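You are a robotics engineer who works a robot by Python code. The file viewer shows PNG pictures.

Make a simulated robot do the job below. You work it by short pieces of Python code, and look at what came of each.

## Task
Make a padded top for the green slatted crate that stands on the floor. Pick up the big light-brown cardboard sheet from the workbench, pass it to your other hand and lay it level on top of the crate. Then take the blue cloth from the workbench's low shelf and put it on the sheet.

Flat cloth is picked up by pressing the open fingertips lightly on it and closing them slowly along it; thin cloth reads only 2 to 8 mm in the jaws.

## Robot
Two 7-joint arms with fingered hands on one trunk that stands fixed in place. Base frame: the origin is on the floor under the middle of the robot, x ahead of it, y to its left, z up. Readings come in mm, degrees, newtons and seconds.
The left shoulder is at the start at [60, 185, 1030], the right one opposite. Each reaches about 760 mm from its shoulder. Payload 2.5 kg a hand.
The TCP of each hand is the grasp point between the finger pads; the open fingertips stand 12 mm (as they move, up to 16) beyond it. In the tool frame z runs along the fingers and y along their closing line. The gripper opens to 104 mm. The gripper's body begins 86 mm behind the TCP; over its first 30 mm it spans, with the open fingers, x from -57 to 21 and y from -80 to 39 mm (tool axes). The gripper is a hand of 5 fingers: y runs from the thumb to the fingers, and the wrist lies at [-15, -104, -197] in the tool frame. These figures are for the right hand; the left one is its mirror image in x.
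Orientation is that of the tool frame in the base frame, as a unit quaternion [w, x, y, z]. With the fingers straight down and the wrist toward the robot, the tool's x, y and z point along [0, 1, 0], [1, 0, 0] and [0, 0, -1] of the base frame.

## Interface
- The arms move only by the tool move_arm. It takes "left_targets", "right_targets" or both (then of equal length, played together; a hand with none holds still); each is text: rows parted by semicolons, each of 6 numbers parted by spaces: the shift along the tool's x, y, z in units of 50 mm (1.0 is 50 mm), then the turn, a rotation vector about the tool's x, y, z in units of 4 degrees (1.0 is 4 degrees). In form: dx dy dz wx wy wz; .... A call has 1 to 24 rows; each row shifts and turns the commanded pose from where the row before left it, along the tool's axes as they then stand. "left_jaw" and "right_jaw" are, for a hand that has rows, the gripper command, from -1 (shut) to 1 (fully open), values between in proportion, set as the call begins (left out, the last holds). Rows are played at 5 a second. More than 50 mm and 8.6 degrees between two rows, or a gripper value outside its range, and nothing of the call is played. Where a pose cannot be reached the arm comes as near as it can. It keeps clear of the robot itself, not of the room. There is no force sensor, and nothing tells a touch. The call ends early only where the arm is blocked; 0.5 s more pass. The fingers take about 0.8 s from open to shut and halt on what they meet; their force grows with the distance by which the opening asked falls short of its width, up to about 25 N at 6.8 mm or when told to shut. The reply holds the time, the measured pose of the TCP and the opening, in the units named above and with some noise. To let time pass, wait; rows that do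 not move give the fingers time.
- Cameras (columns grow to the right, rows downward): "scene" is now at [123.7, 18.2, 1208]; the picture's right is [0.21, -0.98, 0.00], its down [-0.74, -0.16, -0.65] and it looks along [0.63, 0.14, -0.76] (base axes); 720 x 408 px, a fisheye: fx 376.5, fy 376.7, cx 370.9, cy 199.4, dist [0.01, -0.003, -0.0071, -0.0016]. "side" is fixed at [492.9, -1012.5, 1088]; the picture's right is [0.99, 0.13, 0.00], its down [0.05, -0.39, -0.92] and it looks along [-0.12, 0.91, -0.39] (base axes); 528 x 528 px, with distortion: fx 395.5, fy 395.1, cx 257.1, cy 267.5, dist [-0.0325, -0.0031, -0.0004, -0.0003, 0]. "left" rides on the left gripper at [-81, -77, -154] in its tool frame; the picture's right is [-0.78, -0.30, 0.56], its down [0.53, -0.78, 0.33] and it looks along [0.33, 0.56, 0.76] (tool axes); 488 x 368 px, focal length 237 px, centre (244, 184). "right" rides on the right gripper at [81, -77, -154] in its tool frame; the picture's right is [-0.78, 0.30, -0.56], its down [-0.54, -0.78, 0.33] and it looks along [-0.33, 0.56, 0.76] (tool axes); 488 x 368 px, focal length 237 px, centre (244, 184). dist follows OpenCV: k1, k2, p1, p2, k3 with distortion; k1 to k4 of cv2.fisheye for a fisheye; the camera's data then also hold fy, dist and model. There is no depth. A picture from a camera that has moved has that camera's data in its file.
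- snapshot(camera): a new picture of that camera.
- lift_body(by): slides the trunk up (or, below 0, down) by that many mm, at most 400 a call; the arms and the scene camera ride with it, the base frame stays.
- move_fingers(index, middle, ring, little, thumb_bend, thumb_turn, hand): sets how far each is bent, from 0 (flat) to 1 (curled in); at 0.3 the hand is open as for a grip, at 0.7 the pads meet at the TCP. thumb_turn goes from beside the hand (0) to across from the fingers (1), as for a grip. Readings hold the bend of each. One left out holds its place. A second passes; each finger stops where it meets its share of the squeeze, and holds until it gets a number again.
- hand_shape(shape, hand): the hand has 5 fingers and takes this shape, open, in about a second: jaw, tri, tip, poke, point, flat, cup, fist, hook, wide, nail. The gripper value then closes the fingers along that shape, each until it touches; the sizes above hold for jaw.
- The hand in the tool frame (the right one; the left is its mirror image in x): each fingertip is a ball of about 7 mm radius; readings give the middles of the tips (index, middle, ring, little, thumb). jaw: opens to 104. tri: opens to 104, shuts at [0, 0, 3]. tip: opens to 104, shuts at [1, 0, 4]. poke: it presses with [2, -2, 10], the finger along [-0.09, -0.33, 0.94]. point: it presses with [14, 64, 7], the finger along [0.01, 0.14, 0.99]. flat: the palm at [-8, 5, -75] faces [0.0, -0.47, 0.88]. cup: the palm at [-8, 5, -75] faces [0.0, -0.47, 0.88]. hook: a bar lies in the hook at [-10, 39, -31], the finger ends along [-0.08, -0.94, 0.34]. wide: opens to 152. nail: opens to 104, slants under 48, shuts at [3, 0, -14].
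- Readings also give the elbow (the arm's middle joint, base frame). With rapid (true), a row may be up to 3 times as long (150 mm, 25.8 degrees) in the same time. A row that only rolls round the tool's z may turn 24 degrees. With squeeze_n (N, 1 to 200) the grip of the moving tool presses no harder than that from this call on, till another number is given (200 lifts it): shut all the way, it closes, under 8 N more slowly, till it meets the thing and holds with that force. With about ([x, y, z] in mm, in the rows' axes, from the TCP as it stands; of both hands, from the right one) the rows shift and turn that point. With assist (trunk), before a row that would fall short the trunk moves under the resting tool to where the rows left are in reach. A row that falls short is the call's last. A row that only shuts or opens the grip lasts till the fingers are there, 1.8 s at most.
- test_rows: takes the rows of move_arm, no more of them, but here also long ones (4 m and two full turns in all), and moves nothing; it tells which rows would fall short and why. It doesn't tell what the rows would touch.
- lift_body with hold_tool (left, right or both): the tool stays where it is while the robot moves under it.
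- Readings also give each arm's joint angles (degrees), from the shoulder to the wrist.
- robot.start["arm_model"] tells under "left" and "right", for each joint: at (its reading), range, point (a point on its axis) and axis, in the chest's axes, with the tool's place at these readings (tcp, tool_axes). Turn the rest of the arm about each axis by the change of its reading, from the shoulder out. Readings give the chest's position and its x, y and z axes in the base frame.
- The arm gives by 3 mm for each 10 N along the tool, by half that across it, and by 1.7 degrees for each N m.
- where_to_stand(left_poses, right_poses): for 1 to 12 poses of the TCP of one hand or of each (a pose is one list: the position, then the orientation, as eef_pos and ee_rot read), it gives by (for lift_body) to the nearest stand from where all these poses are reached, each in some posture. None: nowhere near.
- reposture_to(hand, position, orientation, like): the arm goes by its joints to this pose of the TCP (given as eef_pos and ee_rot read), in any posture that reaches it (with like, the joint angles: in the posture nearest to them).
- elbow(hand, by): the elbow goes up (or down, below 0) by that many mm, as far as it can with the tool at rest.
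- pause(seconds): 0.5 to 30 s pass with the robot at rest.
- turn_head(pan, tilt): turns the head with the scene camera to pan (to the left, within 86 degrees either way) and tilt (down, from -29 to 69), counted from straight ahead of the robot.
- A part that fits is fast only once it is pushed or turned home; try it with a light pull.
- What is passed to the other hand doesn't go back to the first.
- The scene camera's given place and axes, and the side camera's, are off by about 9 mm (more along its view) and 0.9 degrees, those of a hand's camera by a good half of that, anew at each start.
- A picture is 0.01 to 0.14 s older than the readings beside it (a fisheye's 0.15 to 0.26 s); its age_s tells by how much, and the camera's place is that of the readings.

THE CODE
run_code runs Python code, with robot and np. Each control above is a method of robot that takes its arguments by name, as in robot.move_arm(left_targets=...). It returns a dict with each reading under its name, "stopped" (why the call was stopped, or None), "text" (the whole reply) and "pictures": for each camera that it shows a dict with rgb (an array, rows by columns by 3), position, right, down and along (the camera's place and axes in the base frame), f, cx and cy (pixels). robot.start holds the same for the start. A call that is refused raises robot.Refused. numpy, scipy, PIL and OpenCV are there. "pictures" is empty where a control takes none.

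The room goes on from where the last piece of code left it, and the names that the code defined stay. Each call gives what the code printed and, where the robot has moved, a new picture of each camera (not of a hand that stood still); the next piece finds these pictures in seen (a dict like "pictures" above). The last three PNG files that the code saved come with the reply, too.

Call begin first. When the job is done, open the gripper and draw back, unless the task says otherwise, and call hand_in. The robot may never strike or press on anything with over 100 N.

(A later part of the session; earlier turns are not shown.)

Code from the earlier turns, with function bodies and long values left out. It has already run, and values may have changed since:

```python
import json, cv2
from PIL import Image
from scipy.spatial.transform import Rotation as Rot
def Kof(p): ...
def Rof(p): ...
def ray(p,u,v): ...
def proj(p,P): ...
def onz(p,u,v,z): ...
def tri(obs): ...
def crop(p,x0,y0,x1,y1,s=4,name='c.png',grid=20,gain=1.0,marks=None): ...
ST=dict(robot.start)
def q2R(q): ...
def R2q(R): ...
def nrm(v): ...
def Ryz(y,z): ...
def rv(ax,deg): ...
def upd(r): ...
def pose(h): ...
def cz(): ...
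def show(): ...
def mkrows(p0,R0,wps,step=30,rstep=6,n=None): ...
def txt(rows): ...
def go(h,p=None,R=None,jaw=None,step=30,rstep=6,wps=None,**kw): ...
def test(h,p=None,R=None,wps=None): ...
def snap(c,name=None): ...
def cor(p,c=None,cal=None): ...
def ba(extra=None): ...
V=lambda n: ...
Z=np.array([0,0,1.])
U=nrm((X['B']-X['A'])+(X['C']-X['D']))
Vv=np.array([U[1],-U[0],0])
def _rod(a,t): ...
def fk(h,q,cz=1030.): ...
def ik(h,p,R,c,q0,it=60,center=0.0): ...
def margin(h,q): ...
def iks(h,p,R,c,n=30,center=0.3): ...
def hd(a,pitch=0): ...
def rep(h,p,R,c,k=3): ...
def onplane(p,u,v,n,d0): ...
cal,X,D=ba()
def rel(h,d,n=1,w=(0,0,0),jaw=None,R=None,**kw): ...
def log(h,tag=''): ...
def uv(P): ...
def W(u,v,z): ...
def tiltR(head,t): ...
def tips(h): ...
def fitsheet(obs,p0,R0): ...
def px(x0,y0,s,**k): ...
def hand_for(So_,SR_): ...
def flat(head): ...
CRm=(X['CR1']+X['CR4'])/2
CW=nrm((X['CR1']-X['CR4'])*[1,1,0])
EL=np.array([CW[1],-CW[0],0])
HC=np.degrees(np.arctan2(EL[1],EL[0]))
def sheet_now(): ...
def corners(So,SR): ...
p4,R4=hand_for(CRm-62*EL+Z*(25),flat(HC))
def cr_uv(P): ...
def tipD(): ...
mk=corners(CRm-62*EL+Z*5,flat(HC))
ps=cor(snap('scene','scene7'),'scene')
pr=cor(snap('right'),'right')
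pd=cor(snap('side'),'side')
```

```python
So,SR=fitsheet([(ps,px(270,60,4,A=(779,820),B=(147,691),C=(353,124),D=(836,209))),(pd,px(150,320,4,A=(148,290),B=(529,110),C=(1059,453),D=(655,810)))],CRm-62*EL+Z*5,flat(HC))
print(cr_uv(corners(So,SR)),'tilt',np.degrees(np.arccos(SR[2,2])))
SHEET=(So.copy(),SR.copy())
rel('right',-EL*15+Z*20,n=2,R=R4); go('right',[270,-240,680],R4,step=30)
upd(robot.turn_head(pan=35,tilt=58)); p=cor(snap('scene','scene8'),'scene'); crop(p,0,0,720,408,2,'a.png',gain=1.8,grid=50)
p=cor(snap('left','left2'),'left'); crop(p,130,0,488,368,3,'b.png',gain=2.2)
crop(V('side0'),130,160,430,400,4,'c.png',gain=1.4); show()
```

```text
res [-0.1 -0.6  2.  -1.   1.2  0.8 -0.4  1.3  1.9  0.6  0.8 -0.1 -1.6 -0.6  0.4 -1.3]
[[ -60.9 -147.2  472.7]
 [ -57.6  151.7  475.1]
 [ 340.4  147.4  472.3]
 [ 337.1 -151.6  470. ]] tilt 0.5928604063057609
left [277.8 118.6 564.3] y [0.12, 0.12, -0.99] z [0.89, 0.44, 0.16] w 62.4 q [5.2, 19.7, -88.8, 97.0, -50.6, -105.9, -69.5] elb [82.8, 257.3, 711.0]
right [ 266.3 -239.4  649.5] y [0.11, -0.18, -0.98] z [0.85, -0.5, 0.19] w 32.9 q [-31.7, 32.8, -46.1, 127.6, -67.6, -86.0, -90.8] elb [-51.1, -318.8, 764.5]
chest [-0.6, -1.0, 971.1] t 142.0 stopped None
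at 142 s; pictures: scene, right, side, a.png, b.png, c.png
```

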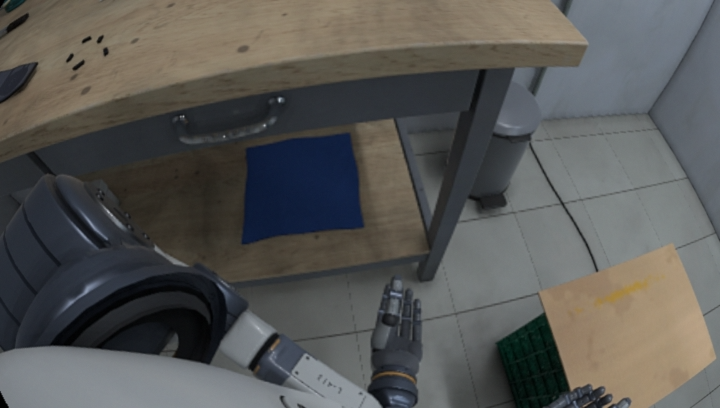

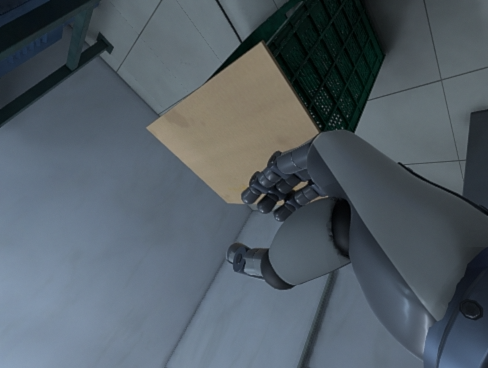

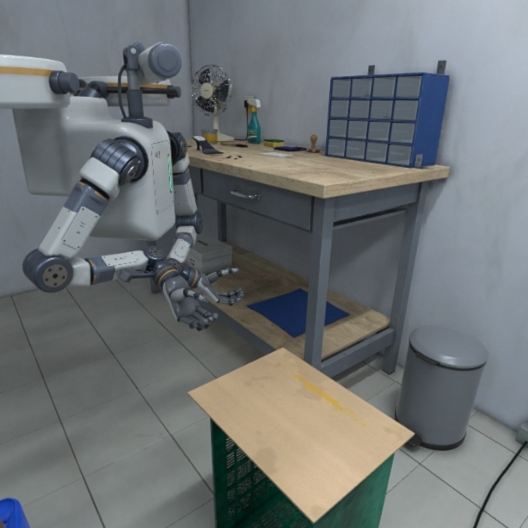

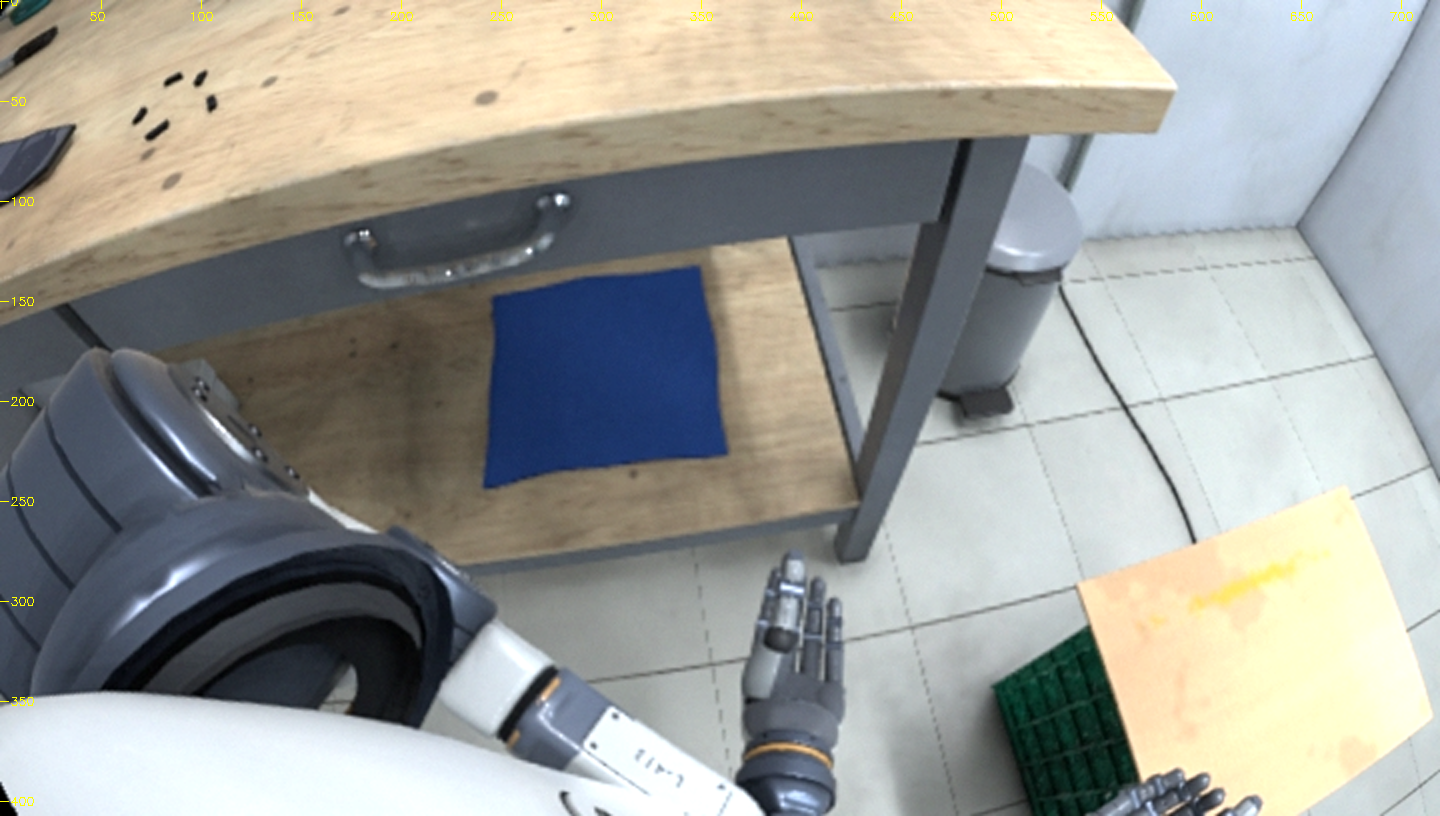

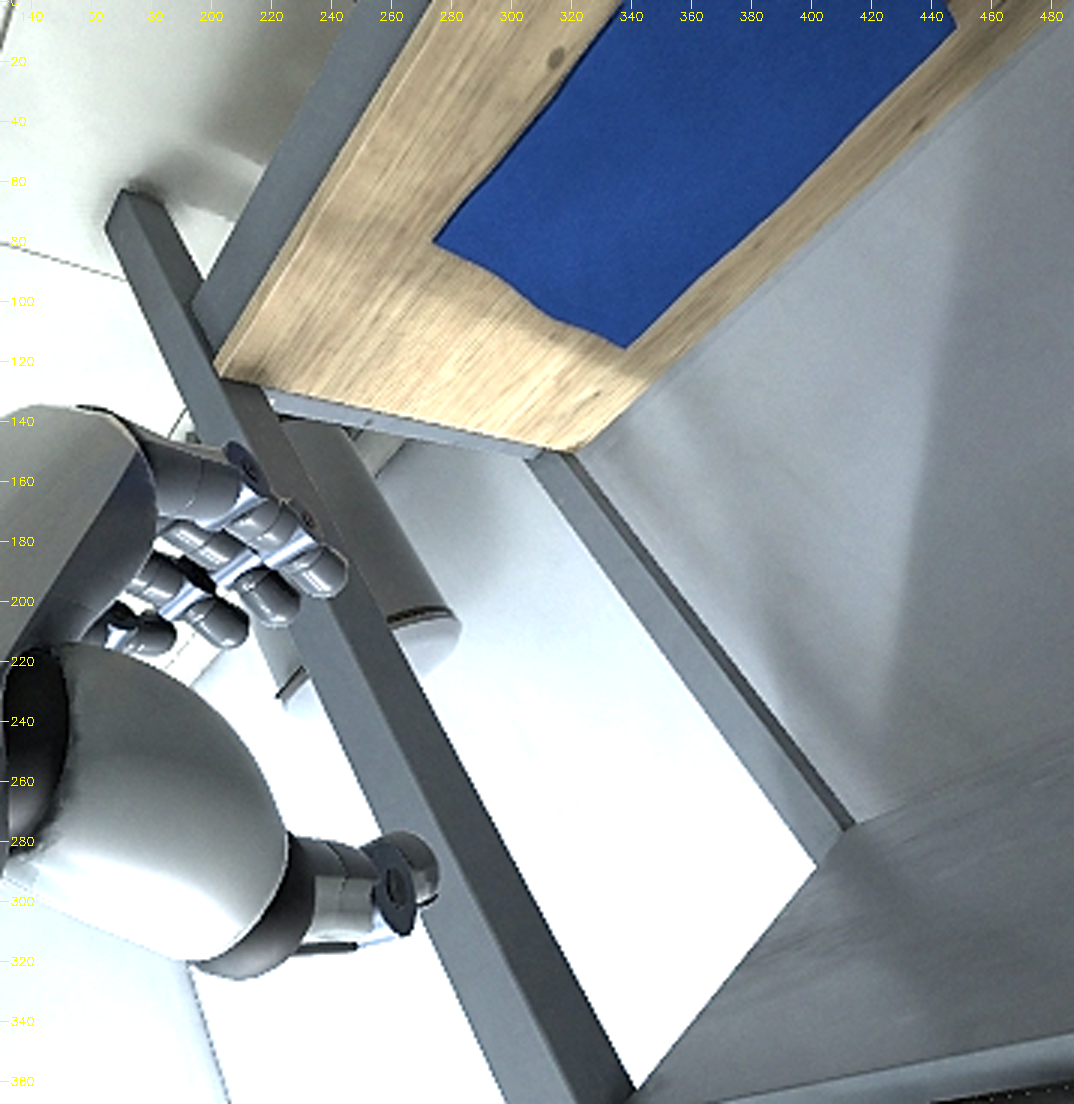

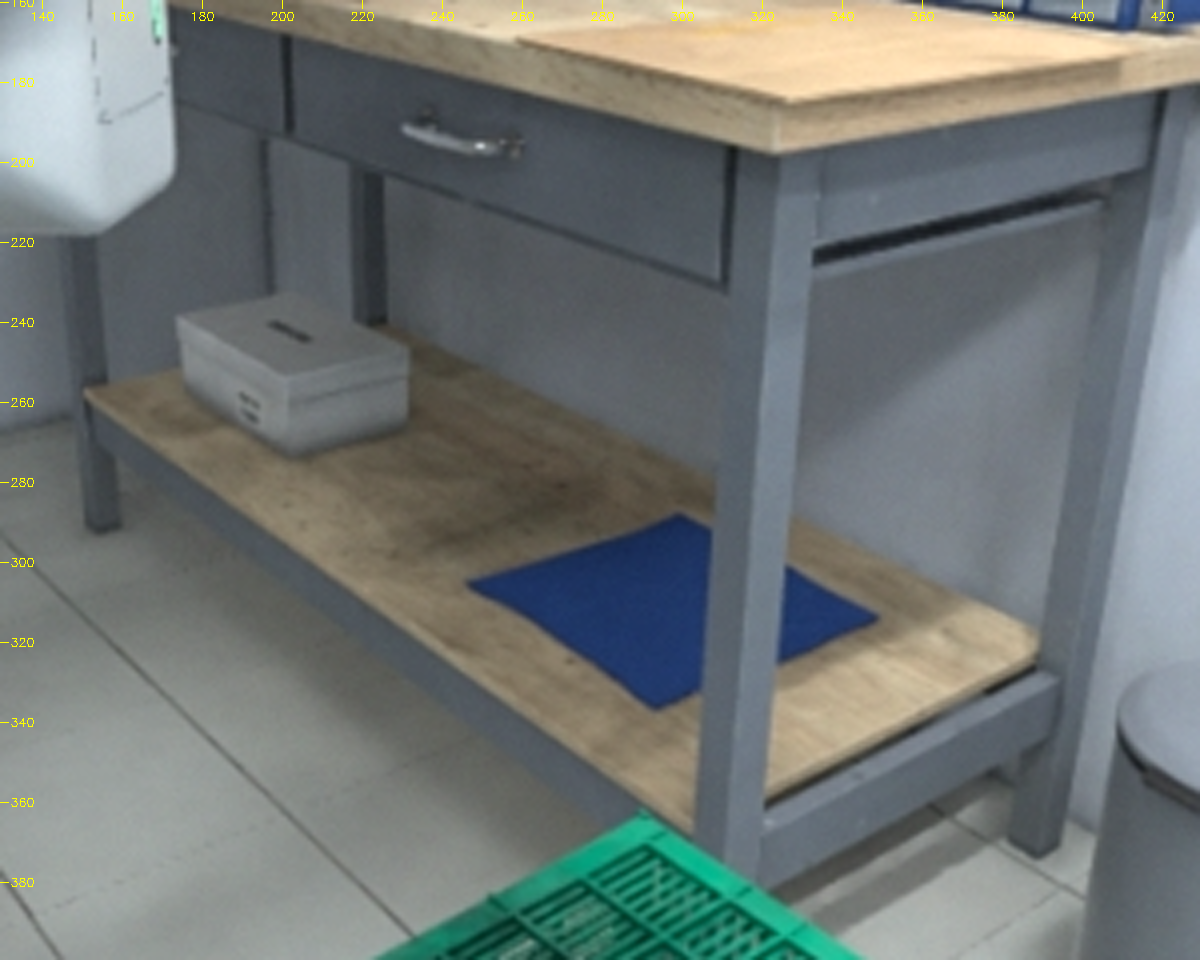

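```python
print(ST['text'][-400:])
a=px(0,0,2,NL=(484,488),NR=(727,455),FR=(699,266),FL=(493,296),K=(633,473),DR=(937,222),H1=(361,238),H2=(557,201),LEG=(866,560),SF=(857,507))
b=px(130,0,3,NR=(433,242),FR=(627,349),FL=(956,28),K=(557,57),SF=(216,370))
c=px(130,160,4,NL=(466,582),NR=(657,710),FR=(879,619),FL=(681,513),K=(570,660),DR=(721,287),H1=(428,122),H2=(514,146))
CL={}
for k in a:
    o=[(V('scene8'),*a[k])]+([(V('left2'),*b[k])] if k in b else [])+([(V('side0'),*c[k])] if k in c else [])
    if len(o)>1: P,e=tri(o); CL[k]=P; print(k,P,uv(P),e)
print('leg foot',uv(onz(V('scene8'),*a['LEG'],0)),uv(onz(V('scene8'),417.5,280,0)))
print('shelf edge',uv(onz(V('scene8'),230,282,245)),uv(onz(V('scene8'),350,262.5,245)))
print('box',uv(onz(V('side0'),203,273,245)),uv(onz(V('side0'),231,266,245)))
print('handle',[uv(tri([(V('scene8'),186,141),(V('side0'),231,191)])[0])])
# side housings: tangent rays
for nm,p,q in(('near',V('side0'),(65,62)),('far',V('side0'),(169,66)),('head',V('scene4'),(273,72))):
    o,d=ray(p,*q); print(nm,o,np.round(d,3).tolist(),[ (o+d*(y-o[1])/d[1]).round().tolist() for y in ((-350,-280,-200) if nm=='near' else (280,350,450))])
```

```text
0]
right_fingertips: [[5.7, 24.0, 4.0], [-10.5, 23.8, 4.3], [-27.9, 24.0, 1.0], [-41.3, 25.7, -11.8], [0.8, -25.7, 3.0]]
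right_joint angles: [-31.7, 32.8, -46.1, 127.6, -67.6, -86.0, -90.8]
right_elbow: [-51.1, -318.8, 764.5]
trunk travel left (down, up): [-365.0, 575.0]
chest position: [-0.6, -1.0, 971.1]
chest axes: [[1.0, 0.0, 0.0], [0.0, 1.0, 0.0], [0.0, 0.0, 1.0]]
head pan, tilt: [35.0, 58.1]
NL [237.5 543.9 252. ] [560.3 149.1 252. ] [0.2 0.2]
NR [465.6 316.7 246.5] [238.4 156.6 246.5] [1.4 1.2 0.4]
FR [699.5 539.8 248.7] [237.7 479.8 248.7] [1.1 1.8 2. ]
FL [472.3 767.  251.9] [558.9 472.9 251.9] [0.4 0.5 0.6]
K [371.9 399.7 246.5] [363.1 146.4 246.5] [1.5 0.8 0.9]
DR [500.7 148.6 736.5] [ 92.7  65.7 736.5] [0.5 0.5]
H1 [224.  413.1 802.4] [475.1  48.8 802.4] [2.4 2.4]
H2 [315.9 324.1 802. ] [347.3  53.6 802. ] [1.5 1.5]
SF [499.8 141.1 243.7] [ 87.9  59.8 243.7] [0.8 0.8]
leg foot [38.2 66.7  0. ] [85.2 73.   0. ]
shelf edge [593.2  48.4 245. ] [285.1  64.1 245. ]
box [1009.9  174.1  245. ] [1009.6  353.9  245. ]
handle [array([458.9,  11.2, 803.5])]
near [  494.2 -1032.3  1094.8] [-0.522, 0.849, 0.083] [[75.0, -350.0, 1161.0], [32.0, -280.0, 1168.0], [-17.0, -200.0, 1176.0]]
far [  494.2 -1032.3  1094.8] [-0.328, 0.941, 0.081] [[37.0, 280.0, 1207.0], [12.0, 350.0, 1213.0], [-23.0, 450.0, 1222.0]]
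head [  57.3  117.1 1460.7] [-0.173, 0.95, -0.262] [[28.0, 280.0, 1416.0], [15.0, 350.0, 1396.0], [-3.0, 450.0, 1369.0]]
at 142 s; pictures: none, as the robot has not moved
```

```python
def boxd(P,lo,hi): return np.linalg.norm(np.maximum(0,np.maximum(np.array(lo)-P,P-np.array(hi))),axis=-1)
def arm_sph(h,q,c):
    p,R,pts,ax=fk(h,q,c); S=[];m=1 if h=='right' else -1
    for t in np.linspace(.3,1,5): S.append((pts[1]+(pts[3]-pts[1])*t,48 if t<1 else 62,'upper'))
    for t in np.linspace(.25,1,5): S.append((pts[3]+(pts[5]-pts[3])*t,42 if t<1 else 50,'fore'))
    for l,r,n in(([-15,-70,-150],42,'hand'),([-15,-20,-100],45,'hand'),([-17,25,-75],42,'hand'),([81,-77,-154],28,'cam'),([40,-90,-175],20,'cam')):
        S.append((p+R@(np.array(l)*[m,1,1]),r,n))
    for l in([6,59,3],[-11,59,4],[-28,60,0],[-43,57,-19],[0,-60,2]): S.append((p+R@(np.array(l)*[m,1,1]),7,'tip'))
    return S
def clear(h,q,c,tips=True):
    S=[s for s in arm_sph(h,q,c) if tips or s[2]!='tip']; P=np.array([s[0] for s in S]); r=np.array([s[1] for s in S]); B=uv(P); C=cr_uv(P)
    D={'top':boxd(B,[0,0,855],[1600,680,905]),'drawer':boxd(B,[35,55,730],[1600,640,860]),'handle':boxd(B,[330,0,785],[490,60,820]),'leg':boxd(B,[35,58,0],[92,112,860]),'shelf':boxd(B,[40,52,160],[1600,640,247]),
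       'sheet':boxd(C,[-62,-152,465],[340,152,475]),'crate':boxd(C,[0,-127,0],[330,127,468])}
    k=min(D,key=lambda k:(D[k]-r).min()); i=int(np.argmin(D[k]-r))
    tr=(boxd(P,[-100,-110,c-215],[115,110,c+80])-r)[3:]
    return '%s-%s %.0f, trunk %.0f'%(S[i][2],k,(D[k]-r)[i],tr.min())
def leanR(head,t=0,lean=0): return tiltR(head,t)@rv([0,1,0],lean)
def rep2(h,p,R,c,k=2,tag=''):
    s=iks(h,p,R,c,n=14)
    if not s: print(tag,h,c,'none')
    for q in s[:k]: print(tag,h,c,np.round(q).astype(int).tolist(),'m%.0f'%margin(h,q),'elb',fk(h,q,c)[2][3].round(),clear(h,q,c,False))
def CP(e,w,z): return np.array([CRm[0],CRm[1],0])+e*EL+w*CW+z*Z
print(leanR(44,0,10)@np.array([-15,-104,-197]),leanR(44,0,0)@np.array([-15,-104,-197]))
for head,ln in((44,0),(44,10),(30,10),(30,20)): rep2('right',W(170,110,255),leanR(head,0,ln),610,1,'pickR %d %d'%(head,ln))
for head in(44,0): rep2('left',W(445,110,255),leanR(head),610,2,'pickL %d'%head)
rep2('left',W(320,230,255),leanR(44),620,2,'slide')
for c in(700,780):
    rep2('left',CP(0,145,690),leanR(-20,25),c,1,'a0'); rep2('right',CP(275,145,690),leanR(10,30),c,1,'a0')
    rep2('left',CP(0,-60,495),leanR(-55,20),c,1,'a1'); rep2('right',CP(275,-60,490),leanR(5,15),c,1,'a1')
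```

```text
[ -40.8 -107.5  191.4] [-64.4 -83.  197. ]
pickR 44 0 right 610 [64, -22, -84, 39, 48, -46, 25] m1 elb [278. -65. 504.] hand-leg 18, trunk 77
pickR 44 10 right 610 [63, -20, -80, 36, 60, -42, 15] m3 elb [281. -75. 500.] hand-leg -1, trunk 80
pickR 30 10 right 610 [70, -19, -99, 43, -123, 41, -129] m4 elb [292. -79. 520.] hand-leg 3, trunk 89
pickR 30 20 right 610 [58, -15, -75, 45, 49, -42, 36] m8 elb [280. -97. 478.] hand-leg -9, trunk 78
pickL 44 left 610 [19, 102, -70, 124, 15, -48, 117] m20 elb [ 54. 453. 650.] hand-shelf 41, trunk 227
pickL 44 left 610 [-31, 27, 34, 124, 18, -74, 35] m20 elb [-46. 318. 400.] hand-shelf 41, trunk 137
pickL 0 left 610 [0, 110, -63, 111, 115, 12, -16] m33 elb [ 69. 445. 686.] hand-shelf 41, trunk 234
pickL 0 left 610 [61, 108, -107, 111, 59, -9, 26] m33 elb [  0. 448. 637.] hand-shelf 41, trunk 234
slide left 620 [56, 71, -82, 91, 37, -56, 86] m53 elb [150. 434. 562.] hand-shelf 41, trunk 233
slide left 620 [17, 58, -24, 91, 26, -68, 65] m47 elb [121. 409. 480.] hand-shelf 41, trunk 211
a0 left 700 [123, 5, -98, 95, -120, 66, -95] m28 elb [288. 187. 846.] upper-top -0, trunk 111
a0 right 700 [92, 46, -63, 51, 83, -46, -11] m49 elb [ 261. -366.  715.] upper-sheet 179, trunk 202
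a1 left 700 [80, -14, -94, 91, 30, -57, 67] m9 elb [313. 102. 653.] hand-sheet 57, trunk 105
a1 right 700 [70, 74, -72, 63, 107, -37, -28] m57 elb [ 150. -439.  673.] hand-sheet 52, trunk 237
a0 left 780 [100, 5, -91, 101, 39, -76, 84] m28 elb [326. 190. 828.] upper-top -21, trunk 135
a0 right 780 [86, 51, -75, 57, 89, -32, -9] m55 elb [ 246. -382.  772.] upper-sheet 238, trunk 209
a1 left 780 [59, -13, -92, 85, 14, -53, 58] m10 elb [282. 107. 646.] hand-sheet 57, trunk 80
a1 right 780 [36, 60, -26, 56, 90, -41, -36] m54 elb [ 159. -414.  674.] hand-sheet 52, trunk 217
at 142 s; pictures: none, as the robot has not moved
```

```python
def extra(r): 
    t=r['text']; i=t.find('clock:'); return t[:i]
r=go('right',[400,-330,700],hd(-10,5),jaw=1); print(extra(r)); show()
r=go('right',[470,-300,930],hd(10,0)); print(extra(r)); show()
```

```text
left [277.8 118.6 564.3] y [0.12, 0.12, -0.99] z [0.89, 0.44, 0.16] w 62.4 q [5.2, 19.7, -88.8, 97.0, -50.6, -105.9, -69.5] elb [82.8, 257.3, 711.0]
right [ 269.2 -239.1  649.2] y [0.11, -0.18, -0.98] z [0.85, -0.5, 0.19] w 92.9 q [-31.4, 32.8, -46.0, 127.5, -67.4, -85.9, -91.0] elb [-51.1, -318.0, 761.1]
chest [-0.6, -1.0, 971.1] t 142.6 stopped None

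left [277.8 118.6 564.3] y [0.12, 0.11, -0.99] z [0.89, 0.43, 0.16] w 62.4 q [5.2, 19.7, -88.8, 97.0, -50.6, -105.9, -69.5] elb [82.8, 257.3, 711.0]
right [ 269.2 -239.   649.2] y [0.11, -0.18, -0.98] z [0.85, -0.5, 0.19] w 95.5 q [-31.4, 32.8, -46.0, 127.5, -67.4, -85.9, -91.0] elb [-51.1, -318.0, 761.1]
chest [-0.6, -1.0, 971.1] t 142.9 stopped None
at 143 s; pictures: scene, right, side
```

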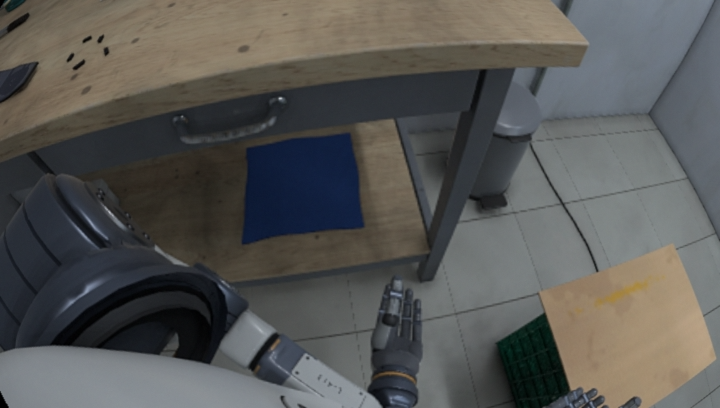

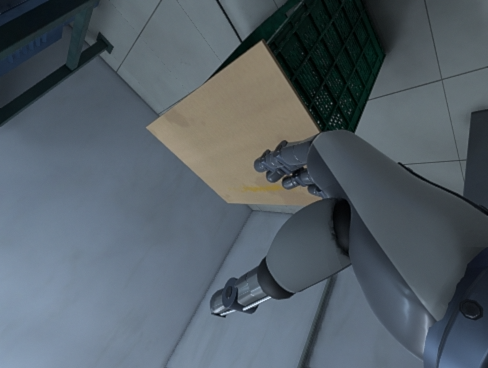

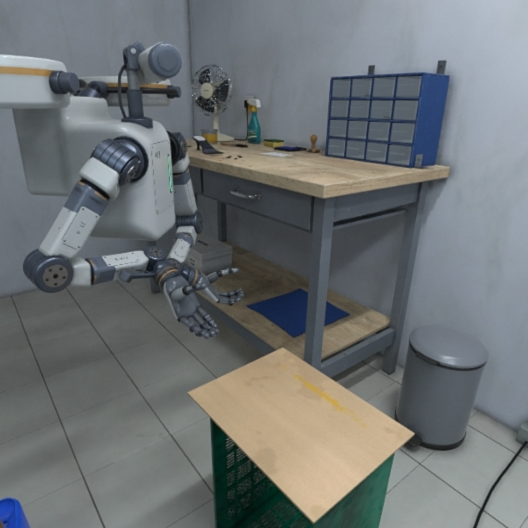

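```python
print(test('right',[400,-330,700],hd(-10,5)))
print(test('right',wps=[([300,-265,625],None),([430,-340,640],None),([480,-330,760],hd(-10,5)),([490,-300,930],hd(10,0))]))
```

```text
right hand would fall short: row 1 (row 1: the arm would meet the robot's body; short by 167.0 mm and 23.0 degrees; another posture of the arm reaches the last pose; with assist the robot looks for a place from which the rows are in reach)
right fingertips at the last pose, as now bent (base frame): [[406.0, -337.0, 642.0], [410.0, -320.0, 642.0], [409.0, -304.0, 641.0], [392.0, -285.0, 642.0], [395.0, -329.0, 759.0]]
every row is in reach
right fingertips at the last pose, as now bent (base frame): [[493.0, -305.0, 871.0], [490.0, -288.0, 871.0], [484.0, -273.0, 870.0], [462.0, -261.0, 873.0], [489.0, -300.0, 989.0]]
at 145 s; pictures: scene, side
```

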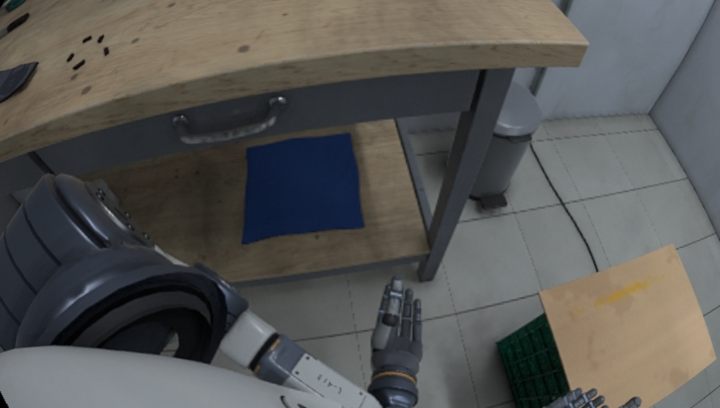

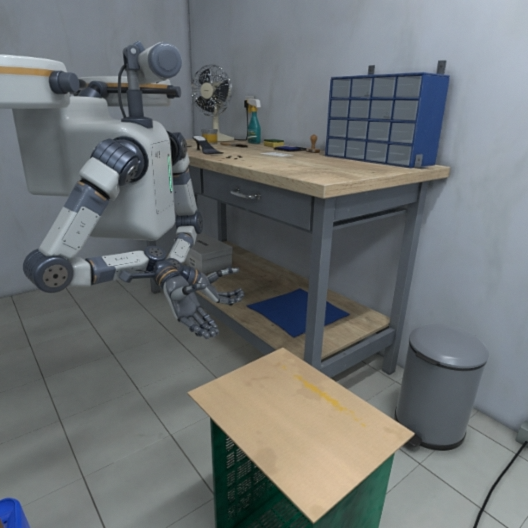

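```python
def gos(h,wps,step=30,rstep=6,**kw):
    t=test(h,wps=wps)
    if 'every row' not in t: print('NOT RUN:',t); return False
    go(h,wps=wps,step=step,rstep=rstep,**kw); p,R=pose(h); e=np.linalg.norm(p-np.array(wps[-1][0]))
    print(h,p,'err %.0f'%e,'q',np.round(ST[h+'_joint angles']).astype(int).tolist(),'elb',ST[h+'_elbow'],'c',cz(),clear(h,ST[h+'_joint angles'],cz(),False))
    return e<8
gos('right',[([300,-265,625],None),([430,-340,640],None)]) and gos('right',[([480,-330,760],hd(-10,5)),([490,-300,930],hd(10,0))])
# handshake pose for the right hand and fingers-down pose for the left
HS=Ryz([0.87,-0.5,0],[0.5,0.87,0])
rep2('right',[440,-180,930],HS,970,3)
rep2('left',W(400,-140,560),leanR(44),970,3)
rep2('left',W(400,-140,640),leanR(44,20),970,3)
```

```text
right [ 428.8 -339.   642. ] err 3 q [-8, 40, -29, 111, -36, -69, -98] elb [43.6, -354.4, 759.7] c 971.1 hand-sheet 85, trunk 127
right [ 488.8 -300.2  928.8] err 2 q [16, 101, -6, 126, 77, -44, -145] elb [65.2, -449.7, 1021.5] c 971.1 hand-top 308, trunk 225
 right 970 [-7, 36, 21, 138, -122, 41, -95] m6 elb [  51. -350.  755.] hand-top 266, trunk 163
 right 970 [-9, 117, -20, 138, -59, -44, -115] m6 elb [  97. -430. 1080.] hand-top 266, trunk 183
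 right 970 [24, 99, -44, 138, 130, 28, 45] m6 elb [  61. -454. 1003.] hand-top 266, trunk 183
 left 970 [-45, 52, -42, 141, 141, 90, -68] m3 elb [-54. 390. 836.] upper-top 107, trunk 6
 left 970 [-18, 62, -73, 141, 148, 100, -53] m3 elb [ 22. 414. 832.] upper-top 37, trunk 7
 left 970 [142, 123, 129, 141, 143, 94, -63] m3 elb [-29. 402. 834.] upper-top 81, trunk 7
 left 970 none
at 152 s; pictures: scene, right, side
```

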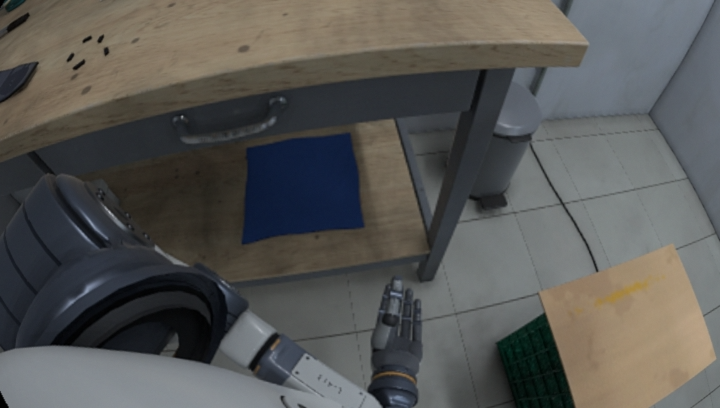

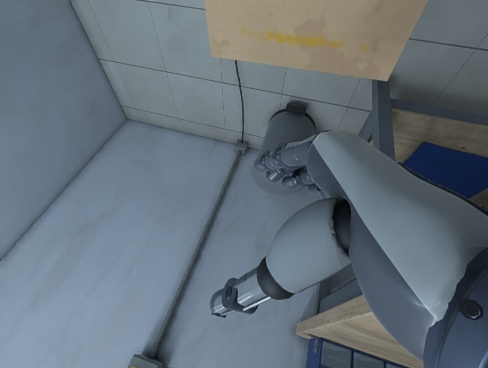

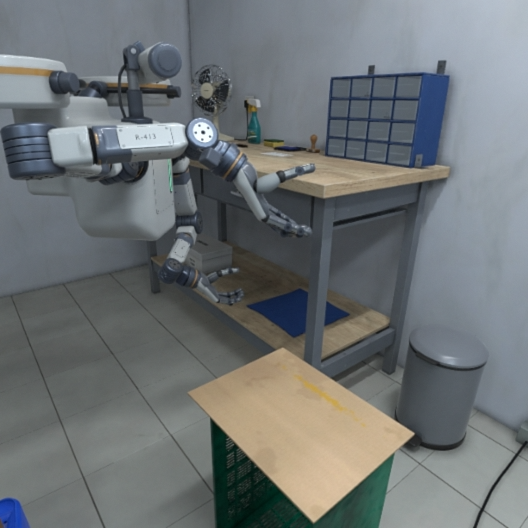

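```python
print('bin floor',onz(V('scene2'),526,352,0),onz(V('scene2'),475,385,0))
print('box rim',tri([(V('scene2'),391,160),(V('scene7'),672,166)]))
for z in(550,650): print(z,[onz(V('scene2'),*q,z).round().tolist() for q in((391,160),(463,136),(551,218),(480,257))])
print('table',onz(V('scene7'),538,192,0),tri([(V('scene2'),296,111),(V('scene7'),616,55)]))
def follow(h,wps,c,q0,center=0.3,n=6):
    p0,R0=fk(h,q0,c)[:2]; q=np.array(q0,float); out=[]
    for p1,R1 in wps:
        R1=R0 if R1 is None else R1; w=Rot.from_matrix(R0.T@R1).as_rotvec(); p1=np.array(p1,float)
        for i in range(1,n+1):
            q2=ik(h,p0+(p1-p0)*i/n,R0@Rot.from_rotvec(w*i/n).as_matrix(),c,q,center=center,it=40)
            if q2 is None: print('  fail',i); return
            q=q2
            if i in(n//2,n): print('  ',np.round(q).astype(int).tolist(),'elb',uv(fk(h,q,c)[2][3]).round(),clear(h,q,c))
        p0,R0=p1,R1
    return q
print(uv(pose('left')[0]))
wpL=[(W(260,-80,480),hd(26,-40)),(W(330,-60,420),Ryz(-U*1.0,Vv*0.45-Z)),(W(420,-40,400),leanR(10,10)),(W(480,0,380),leanR(44,0))]
for a,b in zip([pose('left')]+wpL,wpL): print(np.degrees(np.linalg.norm(Rot.from_matrix(a[1].T@b[1]).as_rotvec())))
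follow('left',wpL,cz(),ST['left_joint angles'])
print(test('left',wps=wpL))
```

```text
bin floor [-398.5 -628.4    0. ] [-219.8 -494.1    0. ]
box rim (array([ 129.5, -824.5,  596.9]), array([1.2, 1.2]))
550 [[137.0, -882.0, 550.0], [-59.0, -1035.0, 550.0], [-284.0, -743.0, 550.0], [-98.0, -598.0, 550.0]]
650 [[124.0, -761.0, 650.0], [-41.0, -891.0, 650.0], [-232.0, -644.0, 650.0], [-74.0, -522.0, 650.0]]
table [ 417.5 -943.2    0. ] (array([ 419.9, -946.3,  639.4]), array([4.3, 4.3]))
[ 225.2 -116.1  564.3]
49.61252491801377
107.12319323897013
59.618310297846364
35.39839947712893
   [-13, 24, -57, 111, -37, -84, -91] elb [ 524. -198.  721.] upper-handle 149, trunk 28
   [12, 41, -70, 112, 11, -79, -83] elb [506. -78. 761.] upper-handle 22, trunk 66
   [-3, 53, -60, 110, 5, -43, -35] elb [571. -84. 795.] upper-top 41, trunk 101
   [-28, 47, -35, 98, -46, -17, 45] elb [ 614. -151.  794.] upper-top 101, trunk 164
   [-43, 26, -5, 92, -53, -3, 58] elb [ 612. -255.  778.] tip-shelf 175, trunk 124
   [-44, 15, 8, 87, -26, 2, 48] elb [ 593. -297.  771.] tip-shelf 156, trunk 87
   [-41, 12, 12, 87, -16, -10, 47] elb [ 578. -300.  761.] tip-shelf 137, trunk 74
   [-36, 11, 17, 85, -13, -23, 52] elb [ 562. -291.  747.] tip-shelf 122, trunk 69
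every row is in reach
left fingertips at the last pose, as now bent (base frame): [[216.0, 405.0, 376.0], [204.0, 418.0, 376.0], [193.0, 429.0, 381.0], [184.0, 443.0, 394.0], [156.0, 356.0, 378.0]]
at 154 s; pictures: scene, right, side
```

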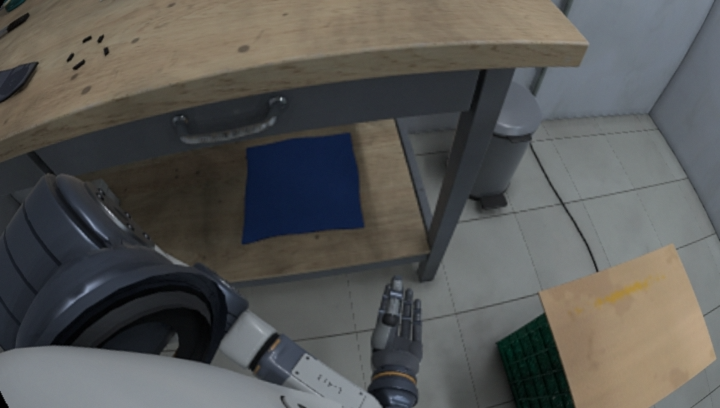

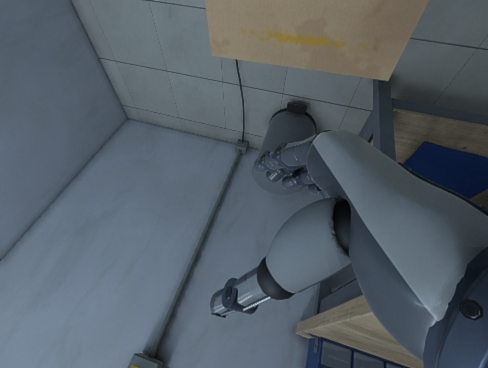

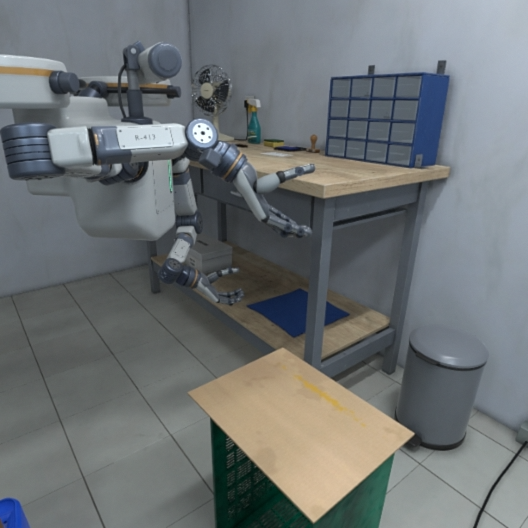

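```python
WL=np.array([15,-104,-197.]); AXT=nrm([0,0.6018,0.7986])
def at_wrist(w,R,h='left'): return np.array(w,float)-R@(WL*([1,1,1] if h=='left' else [-1,1,1]))
Rf=leanR(35); wr=[165,175,505]
best=None
for sg in(1,-1):
    Rs=[Rf@rv(AXT,sg*a) for a in(180,120,60,0)]
    wp=[(at_wrist(wr,R),R) for R in Rs]; print(sg); q=follow('left',wp,cz(),ST['left_joint angles'],n=4)
    if q is not None and (best is None or margin('left',q)>best[0]): best=(margin('left',q),wp)
print(test('left',wps=best[1]))
```

```text
1
   [-13, 22, -57, 86, -52, -72, -68] elb [ 518. -200.  719.] upper-handle 151, trunk 88
   [-3, 25, -58, 61, -37, -48, -58] elb [ 495. -162.  718.] tip-shelf 70, trunk 107
   [-4, 22, -54, 60, -39, -47, -30] elb [ 492. -171.  715.] tip-shelf 74, trunk 100
   [-5, 23, -52, 61, -39, -46, -1] elb [ 497. -172.  716.] tip-shelf 72, trunk 102
   [-5, 22, -51, 61, -39, -46, 28] elb [ 495. -174.  715.] tip-shelf 72, trunk 100
   [-7, 22, -49, 61, -41, -45, 57] elb [ 498. -179.  715.] tip-shelf 70, trunk 99
   [-9, 20, -41, 62, -43, -43, 82] elb [ 500. -191.  714.] tip-shelf 69, trunk 93
   [-13, 14, -28, 61, -50, -38, 106] elb [ 494. -221.  710.] tip-shelf 69, trunk 73
-1
   [-13, 22, -57, 86, -52, -72, -68] elb [ 518. -200.  719.] upper-handle 151, trunk 88
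   [-3, 25, -58, 61, -37, -48, -58] elb [ 495. -162.  718.] tip-shelf 70, trunk 107
   [1, 26, -66, 60, -34, -50, -83] elb [ 488. -150.  720.] tip-shelf 68, trunk 110
   [6, 28, -76, 61, -28, -53, -108] elb [ 482. -130.  725.] tip-shelf 67, trunk 117
   [12, 29, -89, 61, -23, -55, -131] elb [ 471. -113.  730.] upper-handle 64, trunk 120
   [20, 28, -104, 61, -15, -58, -154] elb [448. -95. 736.] upper-handle 45, trunk 117
  fail 2
every row is in reach
left fingertips at the last pose, as now bent (base frame): [[292.0, 240.0, 304.0], [283.0, 254.0, 304.0], [274.0, 267.0, 308.0], [267.0, 282.0, 321.0], [226.0, 200.0, 305.0]]
at 156 s; pictures: scene, side
```

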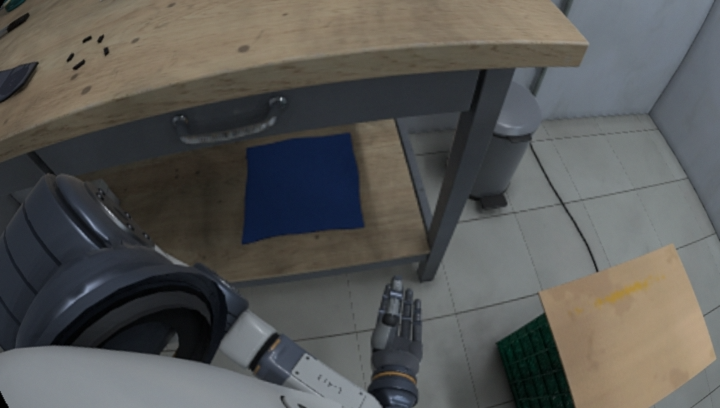

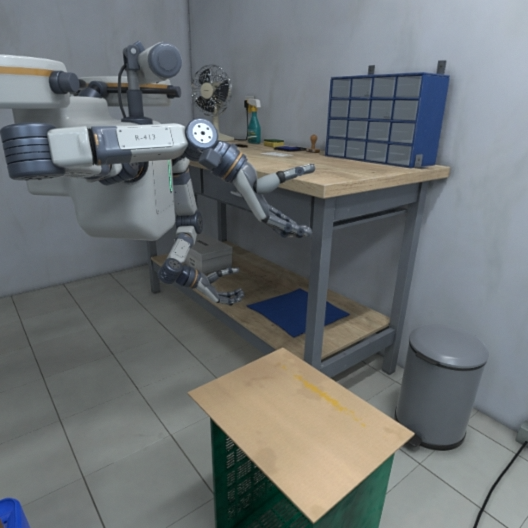

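```python
for w in best[1]:
    if not gos('left',[w],step=25,rstep=7): break
```

```text
left [287.2 279.1 350.1] err 1 q [5, 28, -75, 61, -29, -53, -49] elb [91.2, 294.7, 724.5] c 971.5 upper-handle 83, trunk 118
left [254.7 284.  333.3] err 1 q [-3, 25, -57, 62, -36, -48, 1] elb [59.0, 284.7, 717.1] c 971.5 upper-handle 113, trunk 108
left [239.8 256.9 310.5] err 1 q [-10, 19, -40, 61, -45, -42, 53] elb [30.1, 260.2, 712.7] c 971.4 hand-shelf 119, trunk 90
left [259.  221.3 307.9] err 1 q [-15, 11, -23, 61, -52, -36, 102] elb [11.3, 228.3, 708.2] c 971.4 hand-shelf 118, trunk 65
at 168 s; pictures: scene, left, side
```

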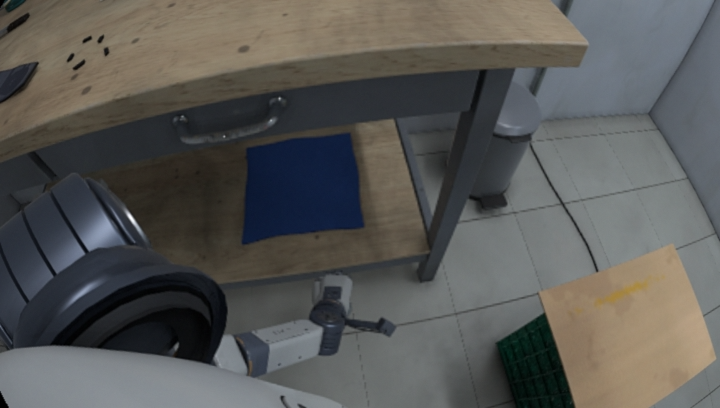

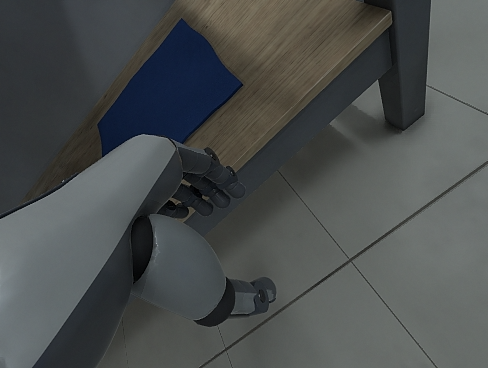

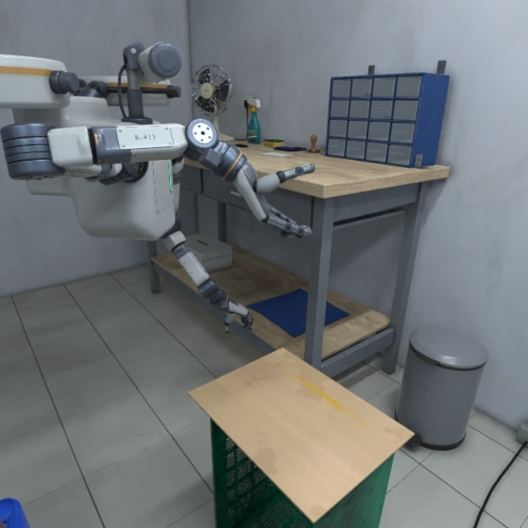

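```python
RP=leanR(43.8)
gos('left',[(W(520,40,310),RP)],jaw=0.45)
for by in(-90,-90,-60):
    r=upd(robot.lift_body(by=by,hold_tool='left')); print(r['stopped'],cz(),uv(pose('left')[0]),'elb',uv(ST['left_elbow']),clear('left',ST['left_joint angles'],cz(),False),'| R',pose('right')[0],ST['right_elbow'])
follow('left',[(W(545,200,300),RP),(W(545,200,255),RP)],cz(),ST['left_joint angles'])
```

```text
left [185.2 440.9 310.6] err 2 q [-20, 26, -4, 46, -69, -9, 129] elb [-2.2, 302.3, 736.7] c 971.5 hand-shelf 97, trunk 125
None 881.7 [522.   40.1 310.9] elb [ 633.7 -164.2  729.9] hand-shelf 96, trunk 190 | R [ 488.7 -300.5  838.4] [67.2, -450.6, 932.5]
None 790.4 [521.5  40.1 311. ] elb [ 669.2 -130.7  720.6] hand-shelf 96, trunk 227 | R [ 488.3 -300.6  749.8] [67.7, -448.3, 841.4]
None 732.5 [521.7  40.4 310.9] elb [ 676.2 -247.2  628.2] hand-shelf 96, trunk 165 | R [ 489.3 -299.9  689.4] [67.2, -451.7, 779.9]
   [-26, 14, 49, 104, 26, -59, 3] elb [ 550. -245.  494.] tip-shelf 47, trunk 92
   [-13, 26, 47, 83, 28, -57, -2] elb [ 545. -165.  498.] tip-shelf 42, trunk 135
   [-12, 25, 46, 79, 28, -52, -3] elb [ 541. -164.  497.] tip-shelf 19, trunk 133
   [-11, 25, 44, 73, 28, -47, -4] elb [ 537. -161.  496.] tip-shelf -3, trunk 133
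at 178 s; pictures: scene, right, left, side
```

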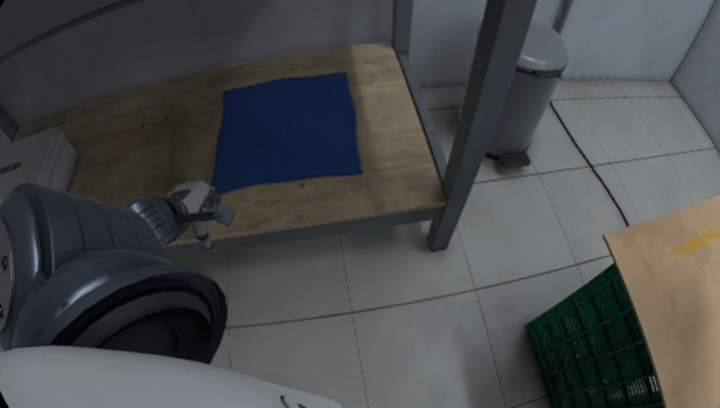

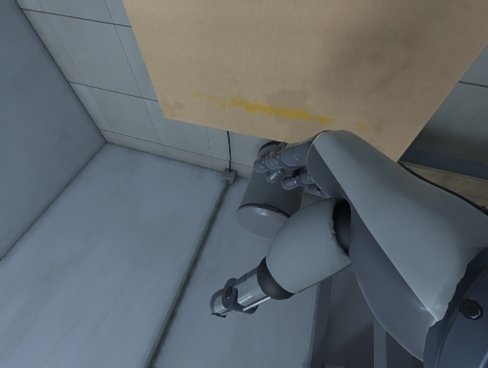

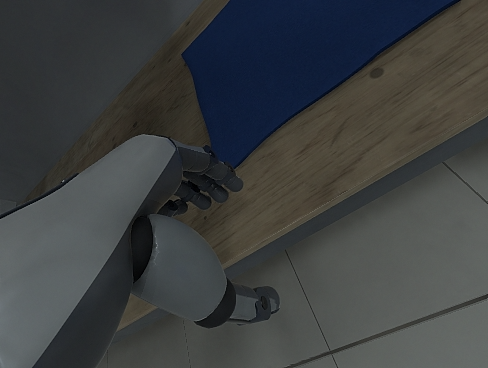

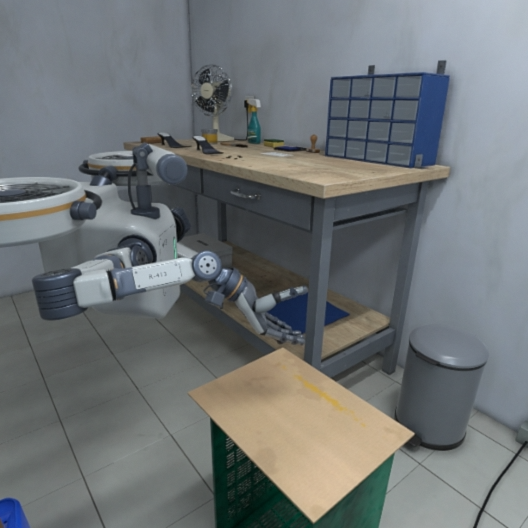

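```python
pA=cor(snap('left','left3'),'left')
gos('left',[(W(545,130,300),RP)],step=20)
gos('left',[(W(545,200,290),RP)],step=20)
pB=cor(snap('left','left4'),'left'); pS=cor(snap('scene','scene9'),'scene')
def ortho(p,u0,u1,v0,v1,z,s=2.0,gain=2.0,frame=None):
    frame=frame or W
    us=np.arange(u1,u0,-1/s); vs=np.arange(v1,v0,-1/s); uu,vv=np.meshgrid(us,vs)
    o=frame(0,0,z); du=frame(1,0,z)-o; dv=frame(0,1,z)-o
    P=o+uu.reshape(-1,1)*du+vv.reshape(-1,1)*dv; q=proj(p,P).astype(np.float32)
    q[((P-p['position'])@np.array(p['along']))<5]=-10
    im=cv2.remap(p['rgb'],q[:,0].reshape(uu.shape),q[:,1].reshape(uu.shape),cv2.INTER_CUBIC); im=np.clip(im*float(gain),0,255).astype(np.uint8)
    for u in range(int(-(-u0//50)*50),int(u1),50):
        x=int((u1-u)*s); cv2.line(im,(x,0),(x,im.shape[0]),(120,120,0),1); cv2.putText(im,str(u),(x+2,12),0,.4,(255,255,0),1)
    for v in range(int(-(-v0//50)*50),int(v1),50):
        y=int((v1-v)*s); cv2.line(im,(0,y),(im.shape[1],y),(120,120,0),1); cv2.putText(im,str(v),(2,y-2),0,.4,(255,255,0),1)
    return im
Image.fromarray(np.hstack([ortho(p,400,620,90,330,246,2.2,2.5) for p in(pA,pB,pS)])).save('a.png')
print(uv(tips('left')),ST['left_width'])
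```

```text
left [234.9 519.8 298.5] err 2 q [-50, 42, 32, 100, 29, -40, 43] elb [-78.8, 375.0, 594.8] c 731.2 hand-shelf 86, trunk 183
left [286.6 568.2 291.1] err 2 q [-36, 53, 22, 82, 38, -36, 38] elb [-16.8, 405.9, 589.6] c 731.2 hand-shelf 79, trunk 209
[[537.8 246.  286.7]
 [554.9 244.8 287.1]
 [570.6 246.3 291.5]
 [585.5 245.8 302.9]
 [543.1 156.3 287.6]] 74.8
at 183 s; pictures: scene, right, left, side, a.png
```

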